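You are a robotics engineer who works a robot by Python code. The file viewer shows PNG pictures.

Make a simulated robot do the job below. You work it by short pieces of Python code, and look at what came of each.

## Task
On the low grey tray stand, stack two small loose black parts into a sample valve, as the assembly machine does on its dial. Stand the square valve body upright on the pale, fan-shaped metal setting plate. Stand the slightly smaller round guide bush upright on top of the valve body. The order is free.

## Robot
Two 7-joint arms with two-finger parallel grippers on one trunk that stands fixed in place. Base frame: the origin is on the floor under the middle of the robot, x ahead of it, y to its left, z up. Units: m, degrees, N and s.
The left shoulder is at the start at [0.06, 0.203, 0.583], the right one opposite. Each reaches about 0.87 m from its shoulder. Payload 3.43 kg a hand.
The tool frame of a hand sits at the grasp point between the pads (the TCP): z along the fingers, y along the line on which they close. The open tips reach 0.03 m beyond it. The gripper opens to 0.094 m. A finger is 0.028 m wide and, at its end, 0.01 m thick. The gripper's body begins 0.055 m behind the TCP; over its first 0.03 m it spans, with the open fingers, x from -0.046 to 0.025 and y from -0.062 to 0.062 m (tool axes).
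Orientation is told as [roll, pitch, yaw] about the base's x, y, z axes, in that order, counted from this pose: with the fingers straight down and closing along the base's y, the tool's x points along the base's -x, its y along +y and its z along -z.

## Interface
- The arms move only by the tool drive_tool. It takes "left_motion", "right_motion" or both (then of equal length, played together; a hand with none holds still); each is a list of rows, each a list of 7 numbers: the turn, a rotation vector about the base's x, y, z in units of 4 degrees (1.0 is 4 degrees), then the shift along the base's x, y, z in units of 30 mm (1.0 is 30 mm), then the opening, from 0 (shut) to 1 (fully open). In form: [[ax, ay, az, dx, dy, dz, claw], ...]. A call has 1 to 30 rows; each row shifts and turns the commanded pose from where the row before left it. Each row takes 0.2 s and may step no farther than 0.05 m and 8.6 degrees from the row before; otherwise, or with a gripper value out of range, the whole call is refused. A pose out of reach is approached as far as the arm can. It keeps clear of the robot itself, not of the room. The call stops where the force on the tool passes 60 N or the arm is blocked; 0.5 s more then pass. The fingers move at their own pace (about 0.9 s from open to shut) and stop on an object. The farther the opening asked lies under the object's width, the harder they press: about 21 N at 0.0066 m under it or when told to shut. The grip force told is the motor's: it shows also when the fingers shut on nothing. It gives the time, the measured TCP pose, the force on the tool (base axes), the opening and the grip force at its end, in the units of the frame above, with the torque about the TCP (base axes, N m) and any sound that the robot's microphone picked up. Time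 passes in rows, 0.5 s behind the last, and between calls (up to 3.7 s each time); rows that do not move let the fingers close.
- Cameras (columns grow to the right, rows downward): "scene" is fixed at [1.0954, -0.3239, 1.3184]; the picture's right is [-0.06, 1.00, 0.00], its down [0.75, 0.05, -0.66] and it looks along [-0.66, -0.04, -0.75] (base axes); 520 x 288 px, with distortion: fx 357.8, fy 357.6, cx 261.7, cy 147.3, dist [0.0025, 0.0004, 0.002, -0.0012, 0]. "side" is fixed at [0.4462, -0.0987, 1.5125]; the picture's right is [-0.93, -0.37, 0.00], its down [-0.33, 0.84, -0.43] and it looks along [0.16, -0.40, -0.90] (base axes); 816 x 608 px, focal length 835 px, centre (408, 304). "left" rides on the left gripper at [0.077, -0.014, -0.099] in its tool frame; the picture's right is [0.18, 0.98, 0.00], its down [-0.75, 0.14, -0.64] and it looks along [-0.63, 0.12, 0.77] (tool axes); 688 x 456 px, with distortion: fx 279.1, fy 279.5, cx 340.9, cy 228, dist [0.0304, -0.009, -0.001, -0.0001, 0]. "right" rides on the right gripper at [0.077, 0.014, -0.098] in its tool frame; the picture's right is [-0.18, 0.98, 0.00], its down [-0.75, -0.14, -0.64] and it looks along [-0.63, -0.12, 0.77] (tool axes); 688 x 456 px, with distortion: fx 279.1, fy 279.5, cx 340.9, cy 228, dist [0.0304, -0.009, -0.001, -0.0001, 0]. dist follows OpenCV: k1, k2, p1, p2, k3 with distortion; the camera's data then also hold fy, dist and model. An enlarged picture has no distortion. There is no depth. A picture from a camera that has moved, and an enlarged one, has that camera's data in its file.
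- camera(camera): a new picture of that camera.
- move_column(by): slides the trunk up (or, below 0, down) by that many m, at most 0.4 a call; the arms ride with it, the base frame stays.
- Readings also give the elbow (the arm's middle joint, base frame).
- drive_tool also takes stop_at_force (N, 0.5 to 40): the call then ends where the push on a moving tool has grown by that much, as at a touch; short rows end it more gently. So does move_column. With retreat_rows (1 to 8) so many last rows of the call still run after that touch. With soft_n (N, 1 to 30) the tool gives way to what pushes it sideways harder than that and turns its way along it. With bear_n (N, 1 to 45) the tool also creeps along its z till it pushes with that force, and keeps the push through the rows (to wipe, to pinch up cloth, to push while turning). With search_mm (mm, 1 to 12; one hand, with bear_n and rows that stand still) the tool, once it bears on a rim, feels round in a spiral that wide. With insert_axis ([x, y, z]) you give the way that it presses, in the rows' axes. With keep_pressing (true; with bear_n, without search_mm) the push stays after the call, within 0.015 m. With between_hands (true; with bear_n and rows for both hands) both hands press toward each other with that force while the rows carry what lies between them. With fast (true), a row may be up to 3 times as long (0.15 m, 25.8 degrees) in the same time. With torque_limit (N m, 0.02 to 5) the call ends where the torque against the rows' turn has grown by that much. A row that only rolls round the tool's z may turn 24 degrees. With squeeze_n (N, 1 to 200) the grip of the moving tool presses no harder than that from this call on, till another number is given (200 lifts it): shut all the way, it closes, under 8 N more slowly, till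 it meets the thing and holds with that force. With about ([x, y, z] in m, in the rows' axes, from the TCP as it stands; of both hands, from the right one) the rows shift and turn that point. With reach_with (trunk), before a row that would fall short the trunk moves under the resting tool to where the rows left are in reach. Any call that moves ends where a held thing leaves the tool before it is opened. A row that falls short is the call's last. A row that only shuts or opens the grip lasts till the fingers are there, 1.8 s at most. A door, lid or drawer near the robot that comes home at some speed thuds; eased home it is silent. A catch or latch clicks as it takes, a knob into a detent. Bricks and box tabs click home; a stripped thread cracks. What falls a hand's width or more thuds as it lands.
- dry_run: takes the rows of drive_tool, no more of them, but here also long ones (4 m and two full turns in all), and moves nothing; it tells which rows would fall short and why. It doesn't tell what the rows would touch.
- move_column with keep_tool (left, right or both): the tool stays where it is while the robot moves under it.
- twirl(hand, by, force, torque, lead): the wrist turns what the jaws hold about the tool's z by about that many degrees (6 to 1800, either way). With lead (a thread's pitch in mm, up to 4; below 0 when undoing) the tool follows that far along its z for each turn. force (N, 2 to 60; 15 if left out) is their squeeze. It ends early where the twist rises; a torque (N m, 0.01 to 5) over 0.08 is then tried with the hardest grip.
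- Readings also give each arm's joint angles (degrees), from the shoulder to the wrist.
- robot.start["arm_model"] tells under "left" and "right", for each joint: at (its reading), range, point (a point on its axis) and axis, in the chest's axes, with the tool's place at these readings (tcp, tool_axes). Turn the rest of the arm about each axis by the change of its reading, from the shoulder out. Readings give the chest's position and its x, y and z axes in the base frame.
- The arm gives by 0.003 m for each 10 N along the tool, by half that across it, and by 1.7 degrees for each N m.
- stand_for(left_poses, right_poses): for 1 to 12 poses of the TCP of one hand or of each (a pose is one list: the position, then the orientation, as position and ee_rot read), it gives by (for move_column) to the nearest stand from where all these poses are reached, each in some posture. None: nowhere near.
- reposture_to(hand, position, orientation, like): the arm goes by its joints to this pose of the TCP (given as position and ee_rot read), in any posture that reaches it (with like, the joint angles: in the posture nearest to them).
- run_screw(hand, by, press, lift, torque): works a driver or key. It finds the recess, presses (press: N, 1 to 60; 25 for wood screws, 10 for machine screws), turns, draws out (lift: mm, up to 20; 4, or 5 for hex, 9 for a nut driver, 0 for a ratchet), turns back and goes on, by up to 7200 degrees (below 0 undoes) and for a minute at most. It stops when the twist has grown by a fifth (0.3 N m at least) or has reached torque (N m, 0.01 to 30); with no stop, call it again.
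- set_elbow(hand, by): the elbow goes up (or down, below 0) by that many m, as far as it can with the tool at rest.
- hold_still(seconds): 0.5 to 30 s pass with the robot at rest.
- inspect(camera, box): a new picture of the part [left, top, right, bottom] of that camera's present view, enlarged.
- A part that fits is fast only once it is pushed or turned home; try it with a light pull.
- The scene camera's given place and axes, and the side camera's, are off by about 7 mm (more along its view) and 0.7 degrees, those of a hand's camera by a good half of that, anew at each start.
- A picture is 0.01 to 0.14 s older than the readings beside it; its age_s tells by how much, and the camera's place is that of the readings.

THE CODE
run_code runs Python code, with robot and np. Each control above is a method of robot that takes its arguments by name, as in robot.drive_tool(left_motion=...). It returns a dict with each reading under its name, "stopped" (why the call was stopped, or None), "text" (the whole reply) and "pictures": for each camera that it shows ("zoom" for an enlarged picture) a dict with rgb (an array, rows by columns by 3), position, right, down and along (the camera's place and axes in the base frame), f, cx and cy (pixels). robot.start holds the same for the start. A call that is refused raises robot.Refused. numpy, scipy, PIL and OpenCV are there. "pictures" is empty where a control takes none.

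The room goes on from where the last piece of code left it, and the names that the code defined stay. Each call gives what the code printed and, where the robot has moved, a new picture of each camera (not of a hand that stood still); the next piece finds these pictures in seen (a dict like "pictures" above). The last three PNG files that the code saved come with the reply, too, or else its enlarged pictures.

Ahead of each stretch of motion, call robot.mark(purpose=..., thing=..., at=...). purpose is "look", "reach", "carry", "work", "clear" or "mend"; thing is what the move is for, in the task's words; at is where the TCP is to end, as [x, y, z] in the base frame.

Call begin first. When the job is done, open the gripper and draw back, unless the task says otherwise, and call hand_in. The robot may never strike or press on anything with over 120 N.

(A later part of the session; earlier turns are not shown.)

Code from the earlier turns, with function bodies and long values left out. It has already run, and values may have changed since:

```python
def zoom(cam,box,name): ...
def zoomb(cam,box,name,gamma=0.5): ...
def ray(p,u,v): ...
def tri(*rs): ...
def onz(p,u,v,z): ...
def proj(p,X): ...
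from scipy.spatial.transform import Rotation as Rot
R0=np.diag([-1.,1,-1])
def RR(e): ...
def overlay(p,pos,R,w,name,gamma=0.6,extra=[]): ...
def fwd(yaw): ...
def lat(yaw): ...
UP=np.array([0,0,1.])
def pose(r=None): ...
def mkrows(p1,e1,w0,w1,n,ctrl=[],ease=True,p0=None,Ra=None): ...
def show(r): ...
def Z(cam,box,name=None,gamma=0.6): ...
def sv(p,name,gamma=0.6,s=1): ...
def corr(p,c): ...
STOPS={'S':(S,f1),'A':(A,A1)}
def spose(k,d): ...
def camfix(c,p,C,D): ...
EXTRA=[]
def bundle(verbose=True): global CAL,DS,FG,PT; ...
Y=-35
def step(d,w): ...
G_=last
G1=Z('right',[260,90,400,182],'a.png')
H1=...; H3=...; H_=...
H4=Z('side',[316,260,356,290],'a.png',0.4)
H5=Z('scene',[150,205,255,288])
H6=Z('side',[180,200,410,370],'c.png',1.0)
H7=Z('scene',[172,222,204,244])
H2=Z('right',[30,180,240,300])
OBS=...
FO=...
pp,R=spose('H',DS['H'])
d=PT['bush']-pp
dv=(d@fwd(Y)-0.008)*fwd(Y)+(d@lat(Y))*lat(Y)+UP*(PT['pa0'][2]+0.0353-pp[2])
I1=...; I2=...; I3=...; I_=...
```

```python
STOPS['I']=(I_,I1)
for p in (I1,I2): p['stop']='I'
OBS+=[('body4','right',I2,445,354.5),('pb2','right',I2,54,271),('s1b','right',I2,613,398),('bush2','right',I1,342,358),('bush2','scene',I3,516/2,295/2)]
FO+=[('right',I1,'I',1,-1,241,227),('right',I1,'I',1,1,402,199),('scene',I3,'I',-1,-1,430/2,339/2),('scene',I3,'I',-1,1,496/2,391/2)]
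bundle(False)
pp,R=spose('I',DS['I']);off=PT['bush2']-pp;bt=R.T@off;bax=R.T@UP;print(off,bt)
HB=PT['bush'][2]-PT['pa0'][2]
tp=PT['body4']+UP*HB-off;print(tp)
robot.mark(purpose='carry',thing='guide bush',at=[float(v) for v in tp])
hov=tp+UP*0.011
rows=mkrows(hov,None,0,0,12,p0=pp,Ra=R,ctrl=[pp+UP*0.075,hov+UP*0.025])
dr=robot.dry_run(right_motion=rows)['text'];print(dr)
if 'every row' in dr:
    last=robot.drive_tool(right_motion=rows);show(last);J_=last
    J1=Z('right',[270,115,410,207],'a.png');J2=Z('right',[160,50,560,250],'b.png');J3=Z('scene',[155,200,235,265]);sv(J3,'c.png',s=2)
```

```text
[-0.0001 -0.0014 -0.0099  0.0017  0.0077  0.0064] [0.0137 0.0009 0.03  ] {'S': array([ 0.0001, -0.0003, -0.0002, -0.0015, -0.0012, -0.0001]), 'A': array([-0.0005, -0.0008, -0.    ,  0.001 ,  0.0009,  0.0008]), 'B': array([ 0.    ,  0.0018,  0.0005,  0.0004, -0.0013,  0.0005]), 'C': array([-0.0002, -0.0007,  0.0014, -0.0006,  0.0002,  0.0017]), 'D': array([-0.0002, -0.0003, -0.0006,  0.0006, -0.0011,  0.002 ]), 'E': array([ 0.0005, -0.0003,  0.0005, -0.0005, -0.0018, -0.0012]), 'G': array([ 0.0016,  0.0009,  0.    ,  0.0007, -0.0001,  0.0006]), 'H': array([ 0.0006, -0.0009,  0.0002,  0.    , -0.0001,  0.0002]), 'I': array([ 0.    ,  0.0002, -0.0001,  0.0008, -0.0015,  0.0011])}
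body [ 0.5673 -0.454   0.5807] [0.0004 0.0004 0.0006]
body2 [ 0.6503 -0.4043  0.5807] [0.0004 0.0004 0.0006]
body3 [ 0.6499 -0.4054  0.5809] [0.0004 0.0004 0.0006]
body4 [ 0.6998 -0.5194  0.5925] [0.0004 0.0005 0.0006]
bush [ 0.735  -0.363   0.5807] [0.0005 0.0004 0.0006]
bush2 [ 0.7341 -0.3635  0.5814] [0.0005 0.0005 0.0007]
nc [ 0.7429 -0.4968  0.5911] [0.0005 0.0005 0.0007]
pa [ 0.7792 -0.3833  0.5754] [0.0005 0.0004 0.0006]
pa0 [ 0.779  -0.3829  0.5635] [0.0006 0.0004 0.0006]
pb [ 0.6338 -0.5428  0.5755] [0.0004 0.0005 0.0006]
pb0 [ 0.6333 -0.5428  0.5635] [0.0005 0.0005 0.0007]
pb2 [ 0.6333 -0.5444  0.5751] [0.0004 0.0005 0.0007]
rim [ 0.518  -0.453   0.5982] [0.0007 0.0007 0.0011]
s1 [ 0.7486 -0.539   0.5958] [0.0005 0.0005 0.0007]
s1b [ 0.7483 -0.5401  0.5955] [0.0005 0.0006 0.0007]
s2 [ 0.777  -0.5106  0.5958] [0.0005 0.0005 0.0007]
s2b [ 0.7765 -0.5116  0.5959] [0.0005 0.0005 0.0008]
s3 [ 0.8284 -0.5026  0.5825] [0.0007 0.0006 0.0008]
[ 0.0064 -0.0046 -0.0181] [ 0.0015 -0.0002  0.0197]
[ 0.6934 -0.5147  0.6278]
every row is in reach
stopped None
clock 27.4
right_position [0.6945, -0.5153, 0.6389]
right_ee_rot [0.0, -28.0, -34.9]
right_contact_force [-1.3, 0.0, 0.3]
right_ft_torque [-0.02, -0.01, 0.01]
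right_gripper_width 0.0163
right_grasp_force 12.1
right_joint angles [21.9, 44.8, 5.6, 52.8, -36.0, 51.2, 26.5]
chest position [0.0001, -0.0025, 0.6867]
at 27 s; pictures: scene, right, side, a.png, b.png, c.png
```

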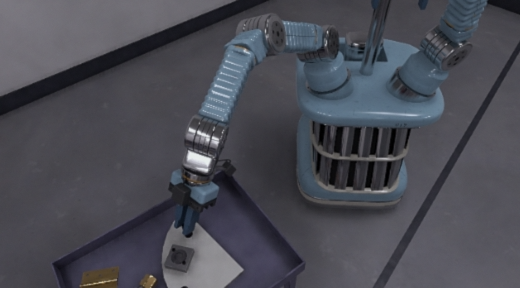

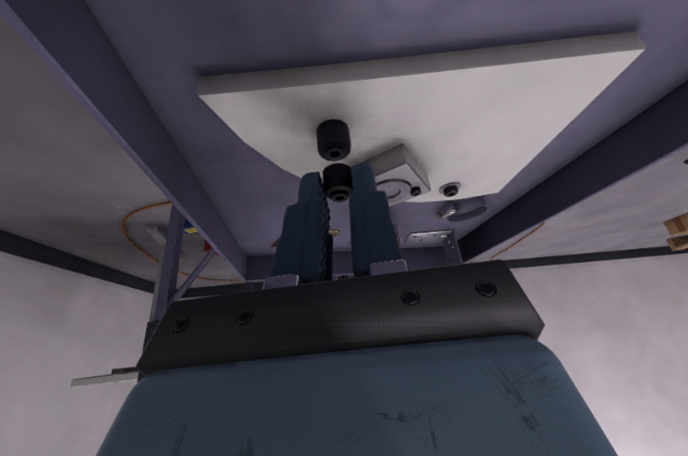

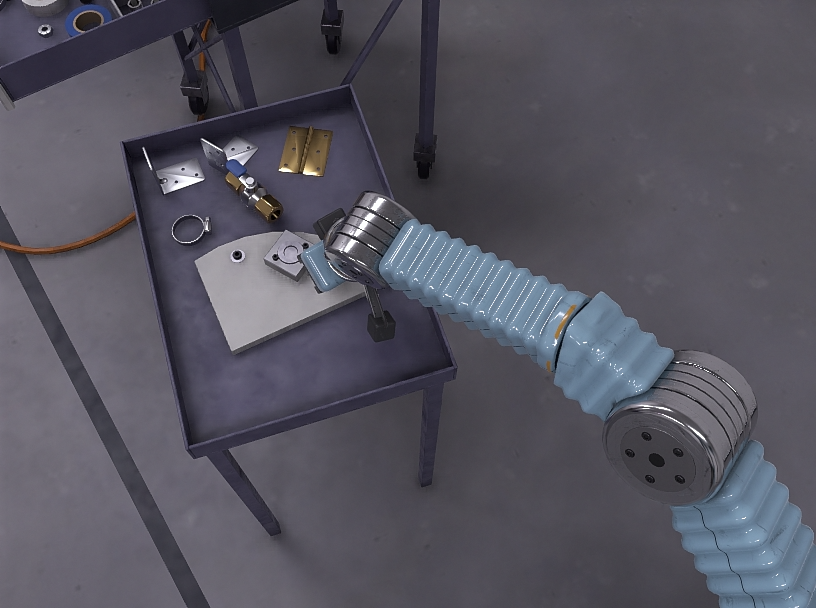

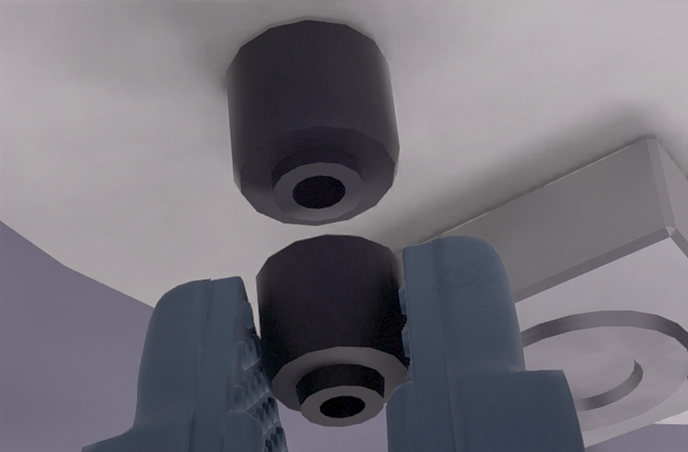

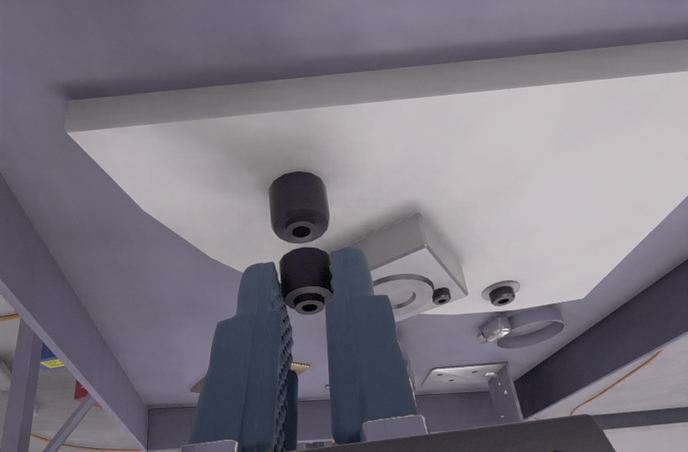

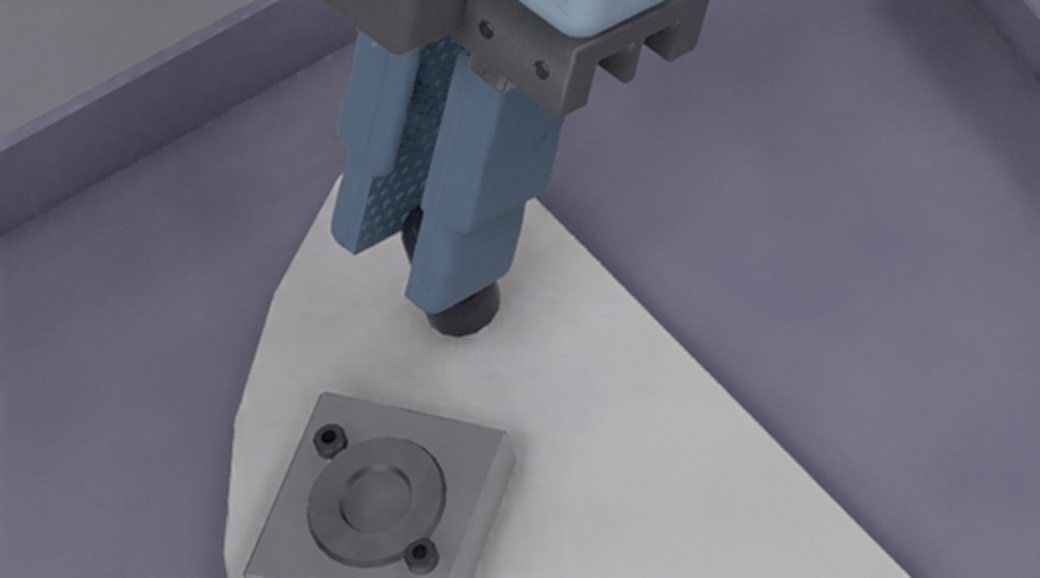

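```python
STOPS['J']=(J_,J1)
J0=dict(seen['right'])
for p in (J0,J1,J2): p['stop']='J'
OBS+=[('body4','right',J1,319,192),('pb2','right',J2,65,132),('s2b','right',J2,442,300.5),('s3b','right',J2,504,300),('s3b','side',H6,202,193.5),
('pa2','right',J0,646,47),('pa2','scene',H5,809/2,455/2),('bush3','right',J1,342,407)]
FO+=[('scene',J3,'J',-1,-1,355/2,254/2),('scene',J3,'J',-1,1,404/2,294/2)]
def held(C,F,D,P):
    a,Ra_=spose('I',D['I']);b,Rb=spose('J',D['J'])
    return list((Ra_.T@(P['bush2']-a)-Rb.T@(P['bush3']-b))/0.0001)+[(P['bush2'][2]-P['bush'][2])/0.0003]
EXTRA.append(held);PT['bush3']=PT['body4']+UP*0.028
bundle(True)
pp,R=spose('J',DS['J']);ax=R@bax;bot=PT['bush3']-ax*HB;d=PT['body4']-bot
print('axis',ax,'to go',d,d@fwd(Y),d@lat(Y))
def circ(c,r): return [c+r*np.array([np.cos(t),np.sin(t),0]) for t in np.linspace(0,2*np.pi,40)]
cs=[circ(PT['bush3'],0.0046),circ(bot,0.0085),circ(PT['body4'],0.0055),circ(PT['body4']-UP*HB,0.01)]
overlay(camfix('right',J1,CAL,DS),pp,R,0.018,'a.png',0.5,cs)
J4=Z('scene',[170,215,204,242]);overlay(camfix('scene',J4,CAL,DS),pp,R,0.018,'b.png',0.5,cs)
pH,RH=spose('H',DS['H']);overlay(camfix('right',H1,CAL,DS),pH,RH,0.0396,'c.png',0.5,[circ(PT['bush'],0.0046),circ(PT['bush']-UP*HB,0.0085)])
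```

```text
body left None [-0.24 -0.34]
pa scene None [-0.39 -0.46]
pb side None [-0.18 -0.4 ]
pb right A [-0.34 -0.1 ]
pb left None [ 0.55 -0.81]
s2 left None [-0.44  0.41]
s3 left None [0.36 0.24]
nc side None [-0.35  0.13]
rim right S [-0.7   0.05]
rim scene None [-0.05 -0.78]
rim right B [ 0.39 -0.38]
s3 right E [-0.32  0.04]
F right S [ 0.04 -1.01]
F scene None [ 0.36 -0.27]
F scene None [-0.37  0.01]
F scene None [-0.08  0.37]
F scene None [0.08 0.45]
F scene None [-0.11 -0.65]
F scene None [-0.02 -0.35]
[-0.0002 -0.0014 -0.01    0.0013  0.0079  0.0062] [0.0137 0.0009 0.03  ] {'S': array([ 0.    , -0.0004, -0.0003, -0.0015, -0.0012, -0.0001]), 'A': array([-0.0004, -0.0008,  0.0001,  0.0011,  0.0009,  0.0006]), 'B': array([ 0.0001,  0.0017,  0.0006,  0.0004, -0.0014,  0.0004]), 'C': array([-0.0001, -0.0007,  0.0015, -0.0006,  0.0002,  0.0017]), 'D': array([-0.0001, -0.0003, -0.0005,  0.0006, -0.0011,  0.002 ]), 'E': array([ 0.0006, -0.0003,  0.0007, -0.0006, -0.0018, -0.0012]), 'G': array([ 0.0017,  0.0009,  0.0001,  0.0007, -0.0002,  0.0006]), 'H': array([ 0.0008, -0.0009,  0.0002,  0.0002, -0.0001,  0.0003]), 'I': array([ 0.    ,  0.0002, -0.0003,  0.0002, -0.0013,  0.0018]), 'J': array([-0.0003, -0.0001, -0.0003,  0.0007, -0.0003, -0.0007])}
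body [ 0.5674 -0.4541  0.5808] [0.0004 0.0004 0.0006]
body2 [ 0.6504 -0.4043  0.5808] [0.0004 0.0003 0.0006]
body3 [ 0.65   -0.4054  0.5809] [0.0004 0.0004 0.0006]
body4 [ 0.6999 -0.5194  0.5926] [0.0004 0.0004 0.0006]
bush [ 0.7351 -0.363   0.5808] [0.0004 0.0004 0.0006]
bush2 [ 0.7341 -0.3636  0.5811] [0.0005 0.0004 0.0006]
bush3 [ 0.7006 -0.5201  0.6204] [0.0005 0.0005 0.0006]
nc [ 0.743  -0.4968  0.5913] [0.0004 0.0004 0.0006]
pa [ 0.7793 -0.3833  0.5755] [0.0005 0.0004 0.0006]
pa0 [ 0.779  -0.3828  0.5636] [0.0006 0.0004 0.0006]
pa2 [ 0.7785 -0.3838  0.5747] [0.0005 0.0005 0.0007]
pb [ 0.6339 -0.5428  0.5756] [0.0004 0.0005 0.0006]
pb0 [ 0.6334 -0.5429  0.5636] [0.0004 0.0005 0.0006]
pb2 [ 0.6334 -0.5445  0.5753] [0.0004 0.0005 0.0006]
rim [ 0.518  -0.4531  0.5982] [0.0007 0.0007 0.001 ]
s1 [ 0.7487 -0.539   0.596 ] [0.0005 0.0005 0.0006]
s1b [ 0.7484 -0.5401  0.5956] [0.0005 0.0005 0.0006]
s2 [ 0.7771 -0.5105  0.596 ] [0.0005 0.0005 0.0006]
s2b [ 0.7766 -0.5117  0.5958] [0.0005 0.0005 0.0007]
s3 [ 0.8285 -0.5025  0.5827] [0.0007 0.0006 0.0008]
s3b [ 0.8284 -0.5035  0.5817] [0.0007 0.0006 0.0009]
axis [0.0015 0.0037 1.    ] to go [-0.0007  0.0008 -0.0107] -0.001015207488267826 0.00023542571764772525
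at 27 s; pictures: a.png, b.png, c.png
```

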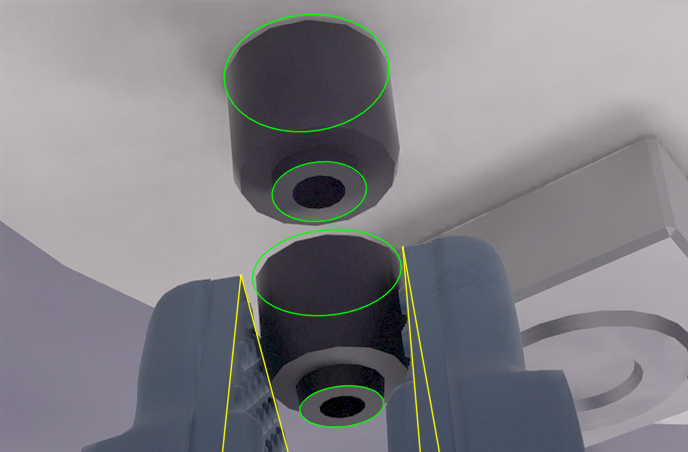

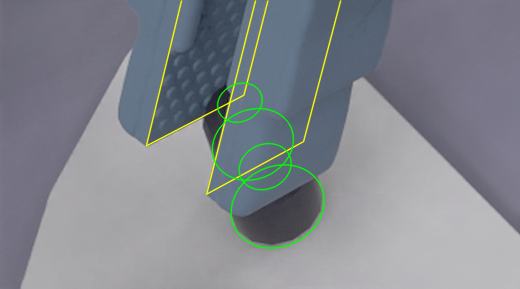

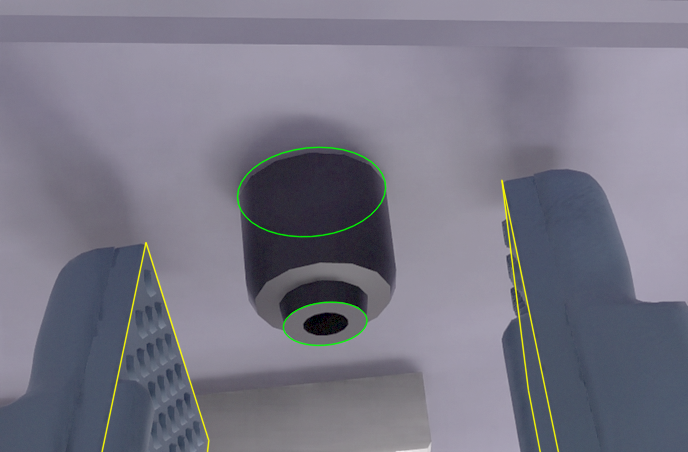

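```python
xy=np.array([d[0],d[1],0])
rows=[step(xy*0.5-UP*0.0025,0),step(xy*0.5-UP*0.003,0),step(-UP*0.002,0),step(-UP*0.0013,0),step(-UP*0.001,0),step(-UP*0.0009,0),step(-UP*0.0007,0)]
last=robot.drive_tool(right_motion=rows,stop_at_force=2.5);show(last);K_=last
K1=Z('right',[270,115,410,207],'a.png',0.5);K2=Z('right',[160,50,560,250],'b.png');K3=Z('scene',[155,200,235,265]);sv(K3,'c.png',s=2)
```

```text
stopped None
clock 29.1
right_position [0.6936, -0.5137, 0.6274]
right_ee_rot [-0.1, -28.1, -34.9]
right_contact_force [-1.2, -0.4, 1.7]
right_ft_torque [0.0, 0.01, 0.0]
right_gripper_width 0.0163
right_grasp_force 12.1
right_joint angles [21.9, 44.9, 5.0, 54.6, -36.4, 49.4, 27.6]
chest position [-0.0, -0.0025, 0.6867]
at 29 s; pictures: scene, right, side, a.png, b.png, c.png
```

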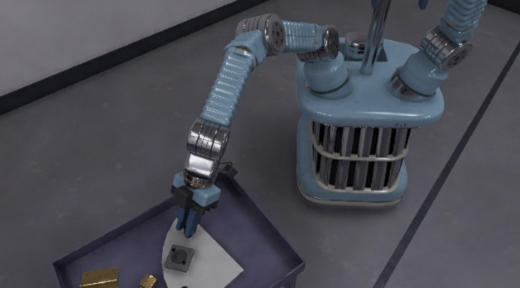

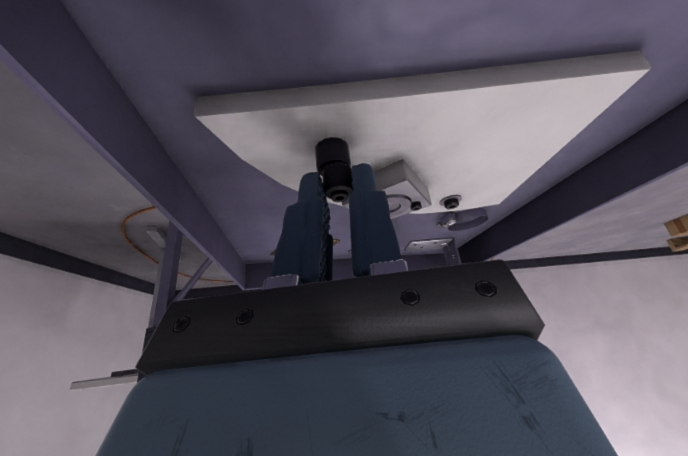

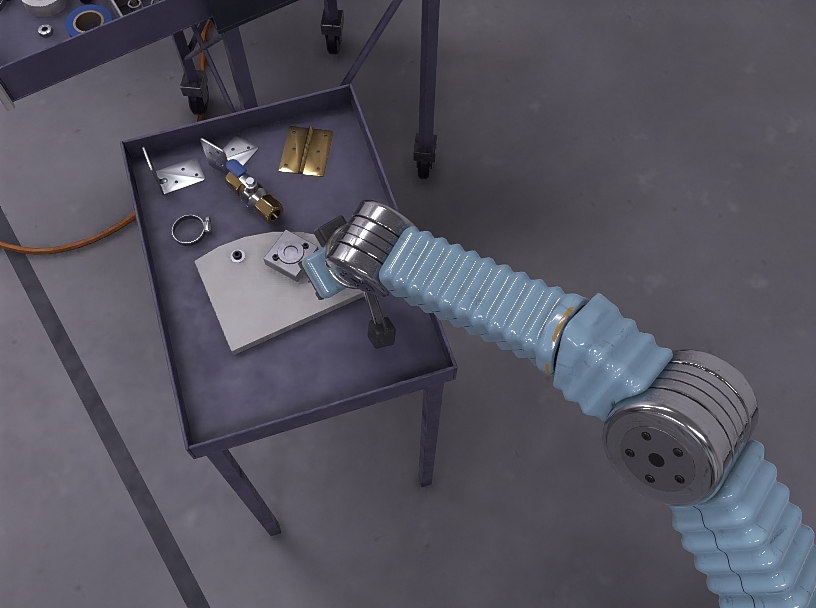

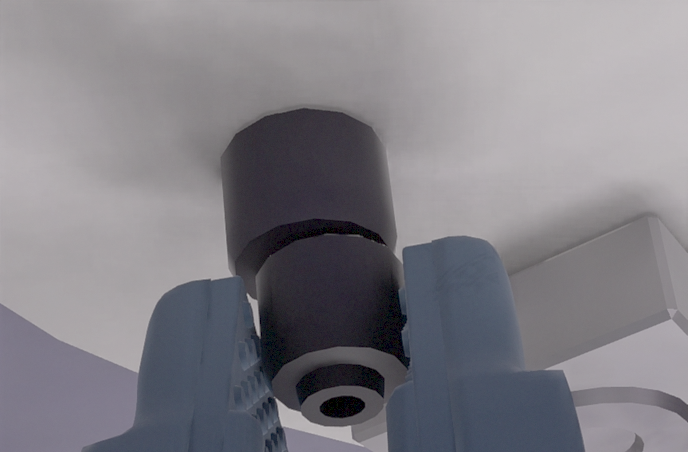

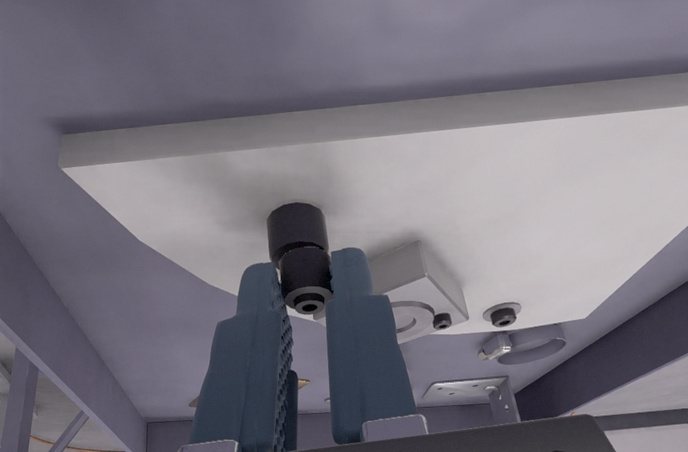

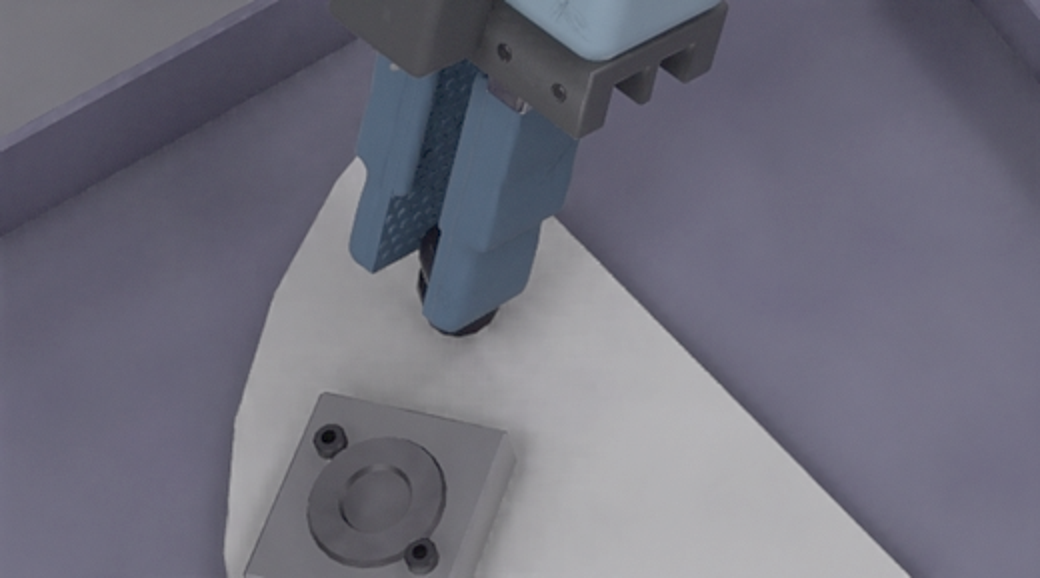

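```python
STOPS['K']=(K_,K1)
K0=dict(seen['right'])
for p in (K0,K1,K2): p['stop']='K'
OBS+=[('pb2','right',K2,58,168),('s2b','right',K2,444,325),('s3b','right',K2,505,321),('pa2','right',K0,651,67)]
FO+=[('scene',K3,'K',-1,-1,372/2,273/2),('scene',K3,'K',-1,1,422/2,314/2)]
import io,contextlib
with contextlib.redirect_stdout(io.StringIO()): bundle(False)
a,Ra_=spose('J',DS['J']);bt=Ra_.T@(PT['bush3']-a)
pp,R=spose('K',DS['K']);bot=pp+R@bt-R@bax*HB;d=PT['body4']-bot
print(d,d@fwd(Y),d@lat(Y))
overlay(camfix('right',K1,CAL,DS),pp,R,0.018,'a.png',0.5,[circ(bot,0.0085),circ(PT['body4'],0.0055),circ(PT['body4']-UP*HB,0.01)])
```

```text
[-0.0002 -0.0015  0.0003] 0.0007182389225439942 -0.0013517267426003165
at 29 s; pictures: a.png
```

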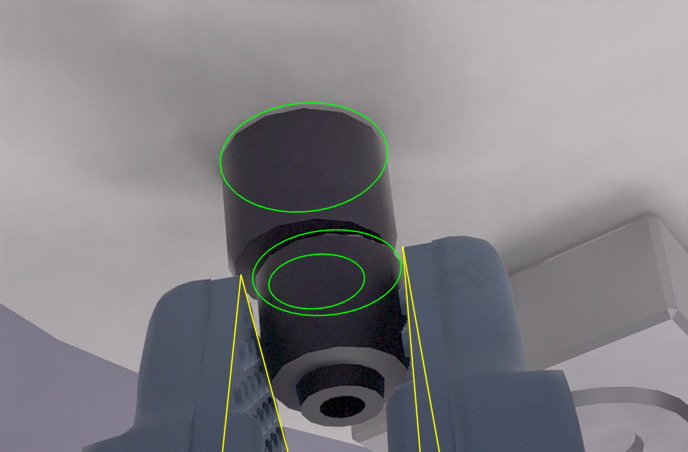

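```python
end=np.array([0.56,-0.44,0.74])
robot.mark(purpose='clear',thing='guide bush',at=[float(v) for v in end])
p0,Ra=pose()
rows=[step([0,0,0],0.024),step(UP*0.001,0.034),step(UP*0.005,0.042),step(UP*0.009,0.048),step(UP*0.012,0.054)]
p1=p0+UP*0.027
rows+=mkrows(end,None,0.054,0.094,8,p0=p1,Ra=Ra,ctrl=[p1+UP*0.06+0.2*(end-p1)*[1,1,0]])
dr=robot.dry_run(right_motion=rows)['text'];print(dr)
if 'every row' in dr:
    last=robot.drive_tool(right_motion=rows);print(last['text'])
    L1=Z('side',[312,252,360,288],'a.png',0.45);L2=Z('scene',[168,216,208,244]);sv(L2,'b.png',0.5,2)
    pr=robot.camera(camera='right')['pictures']['right'];u,v=proj(pr,PT['body4']);L3=Z('right',[int(u-45),int(v-30),int(u+45),int(v+30)],'c.png',0.5)
```

```text
every row is in reach
clock: 32.4
left_position: [0.3075, -0.0626, 0.9684]
left_ee_rot: [0.1, 0.0, 0.0]
left_contact_force: [0.1, 0.3, -0.1]
left_ft_torque: [0.01, -0.01, 0.01]
left_gripper_width: 0.094
left_grasp_force: 0.1
left_joint angles: [-60.4, 23.6, -1.4, 60.8, -10.4, 112.7, 56.4]
left_elbow: [0.1464, 0.1656, 1.0213]
right_position: [0.5596, -0.4395, 0.74]
right_ee_rot: [-0.2, -27.9, -34.8]
right_contact_force: [0.0, 0.7, -0.7]
right_ft_torque: [0.06, 0.02, -0.08]
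right_gripper_width: 0.0917
right_grasp_force: 0.1
right_joint angles: [16.9, 13.2, 6.2, 91.3, -40.2, 49.7, 38.9]
right_elbow: [0.1709, -0.3424, 0.984]
right joints allow a turn about the tool's z of: [140.0, -220.0]
trunk travel left (down, up): [-0.243, 0.007]
chest position: [0.0013, -0.0014, 0.6874]
chest axes: [[1.0, 0.0, -0.0019], [0.0, 1.0, 0.0013], [0.0019, -0.0013, 1.0]]
at 32 s; pictures: scene, right, side, a.png, b.png, c.png
```

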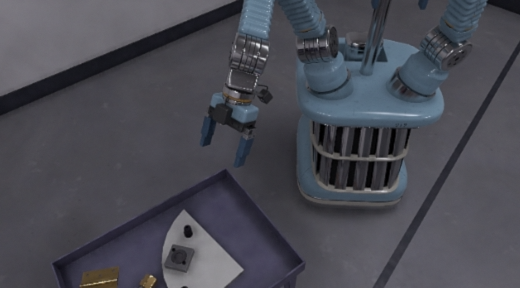

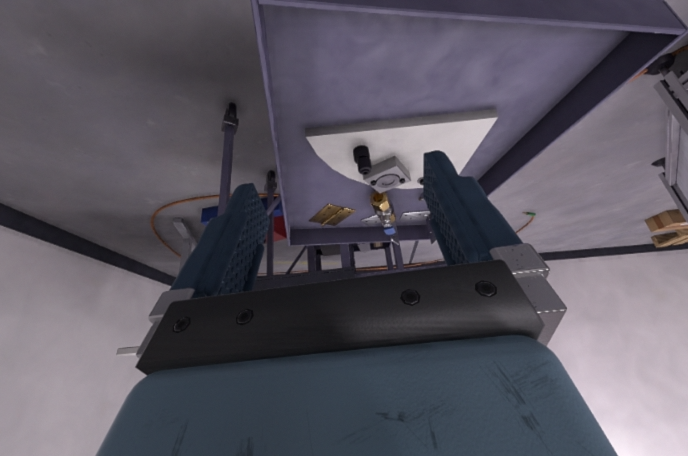

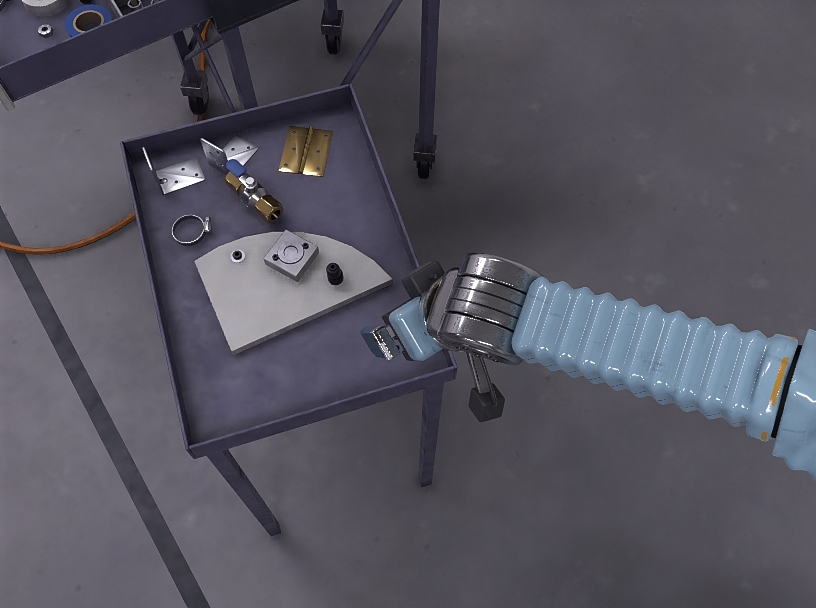

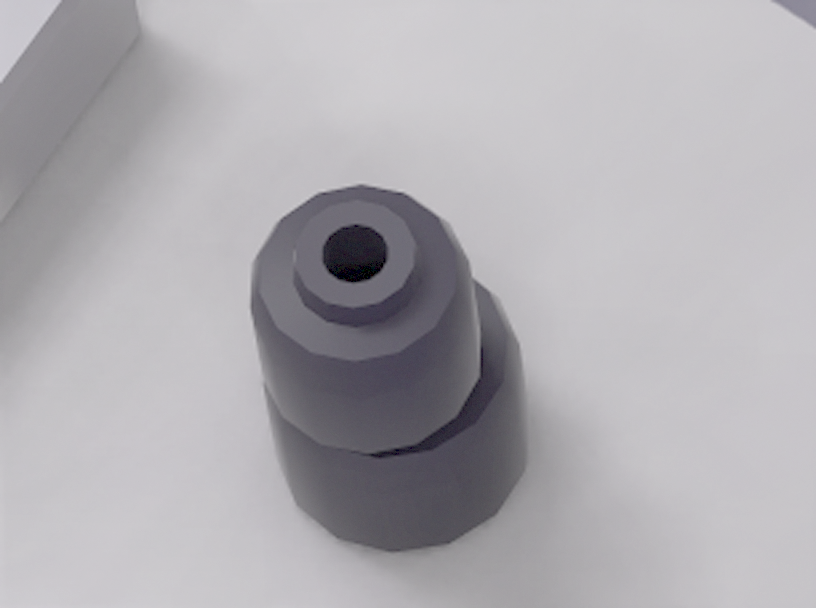

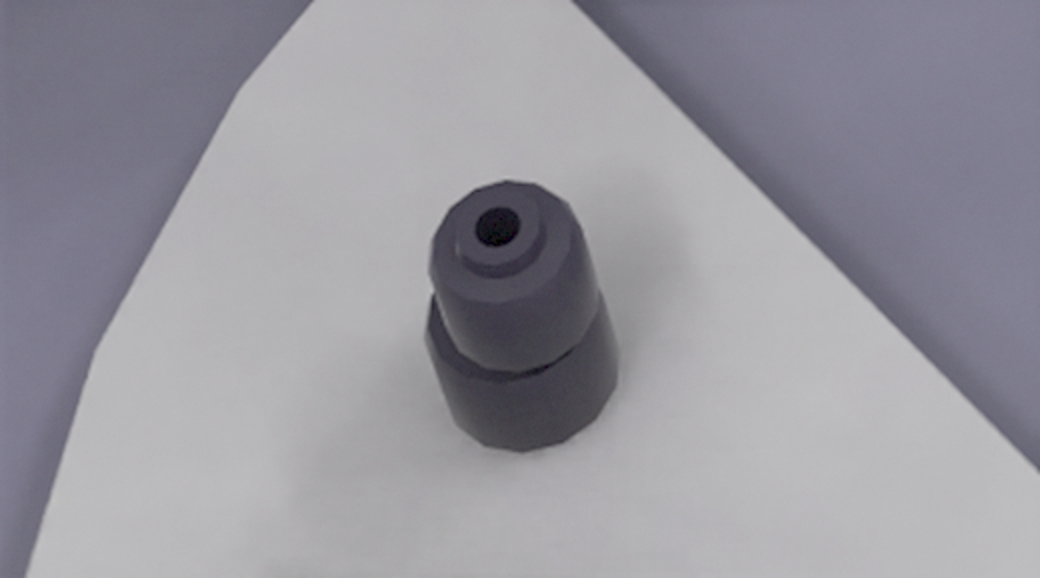

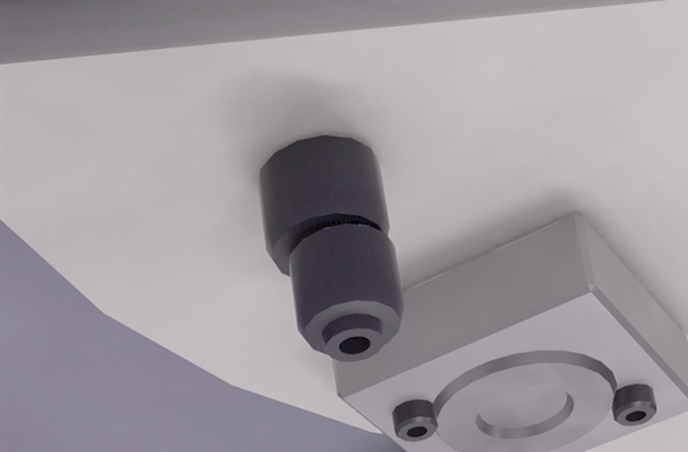

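```python
X,e=tri(ray(corr(L1,CAL['side']),355,253),ray(corr(L2,CAL['scene']),497.5/2,227/2));print(X,e,X-PT['body4'])
```

```text
[ 0.7005 -0.5177  0.6096] [0.0001, 0.0001] [0.0007 0.0017 0.017 ]
at 32 s; pictures: none, as the robot has not moved
```

Request:
hand_in()

```text
Handed in.
```

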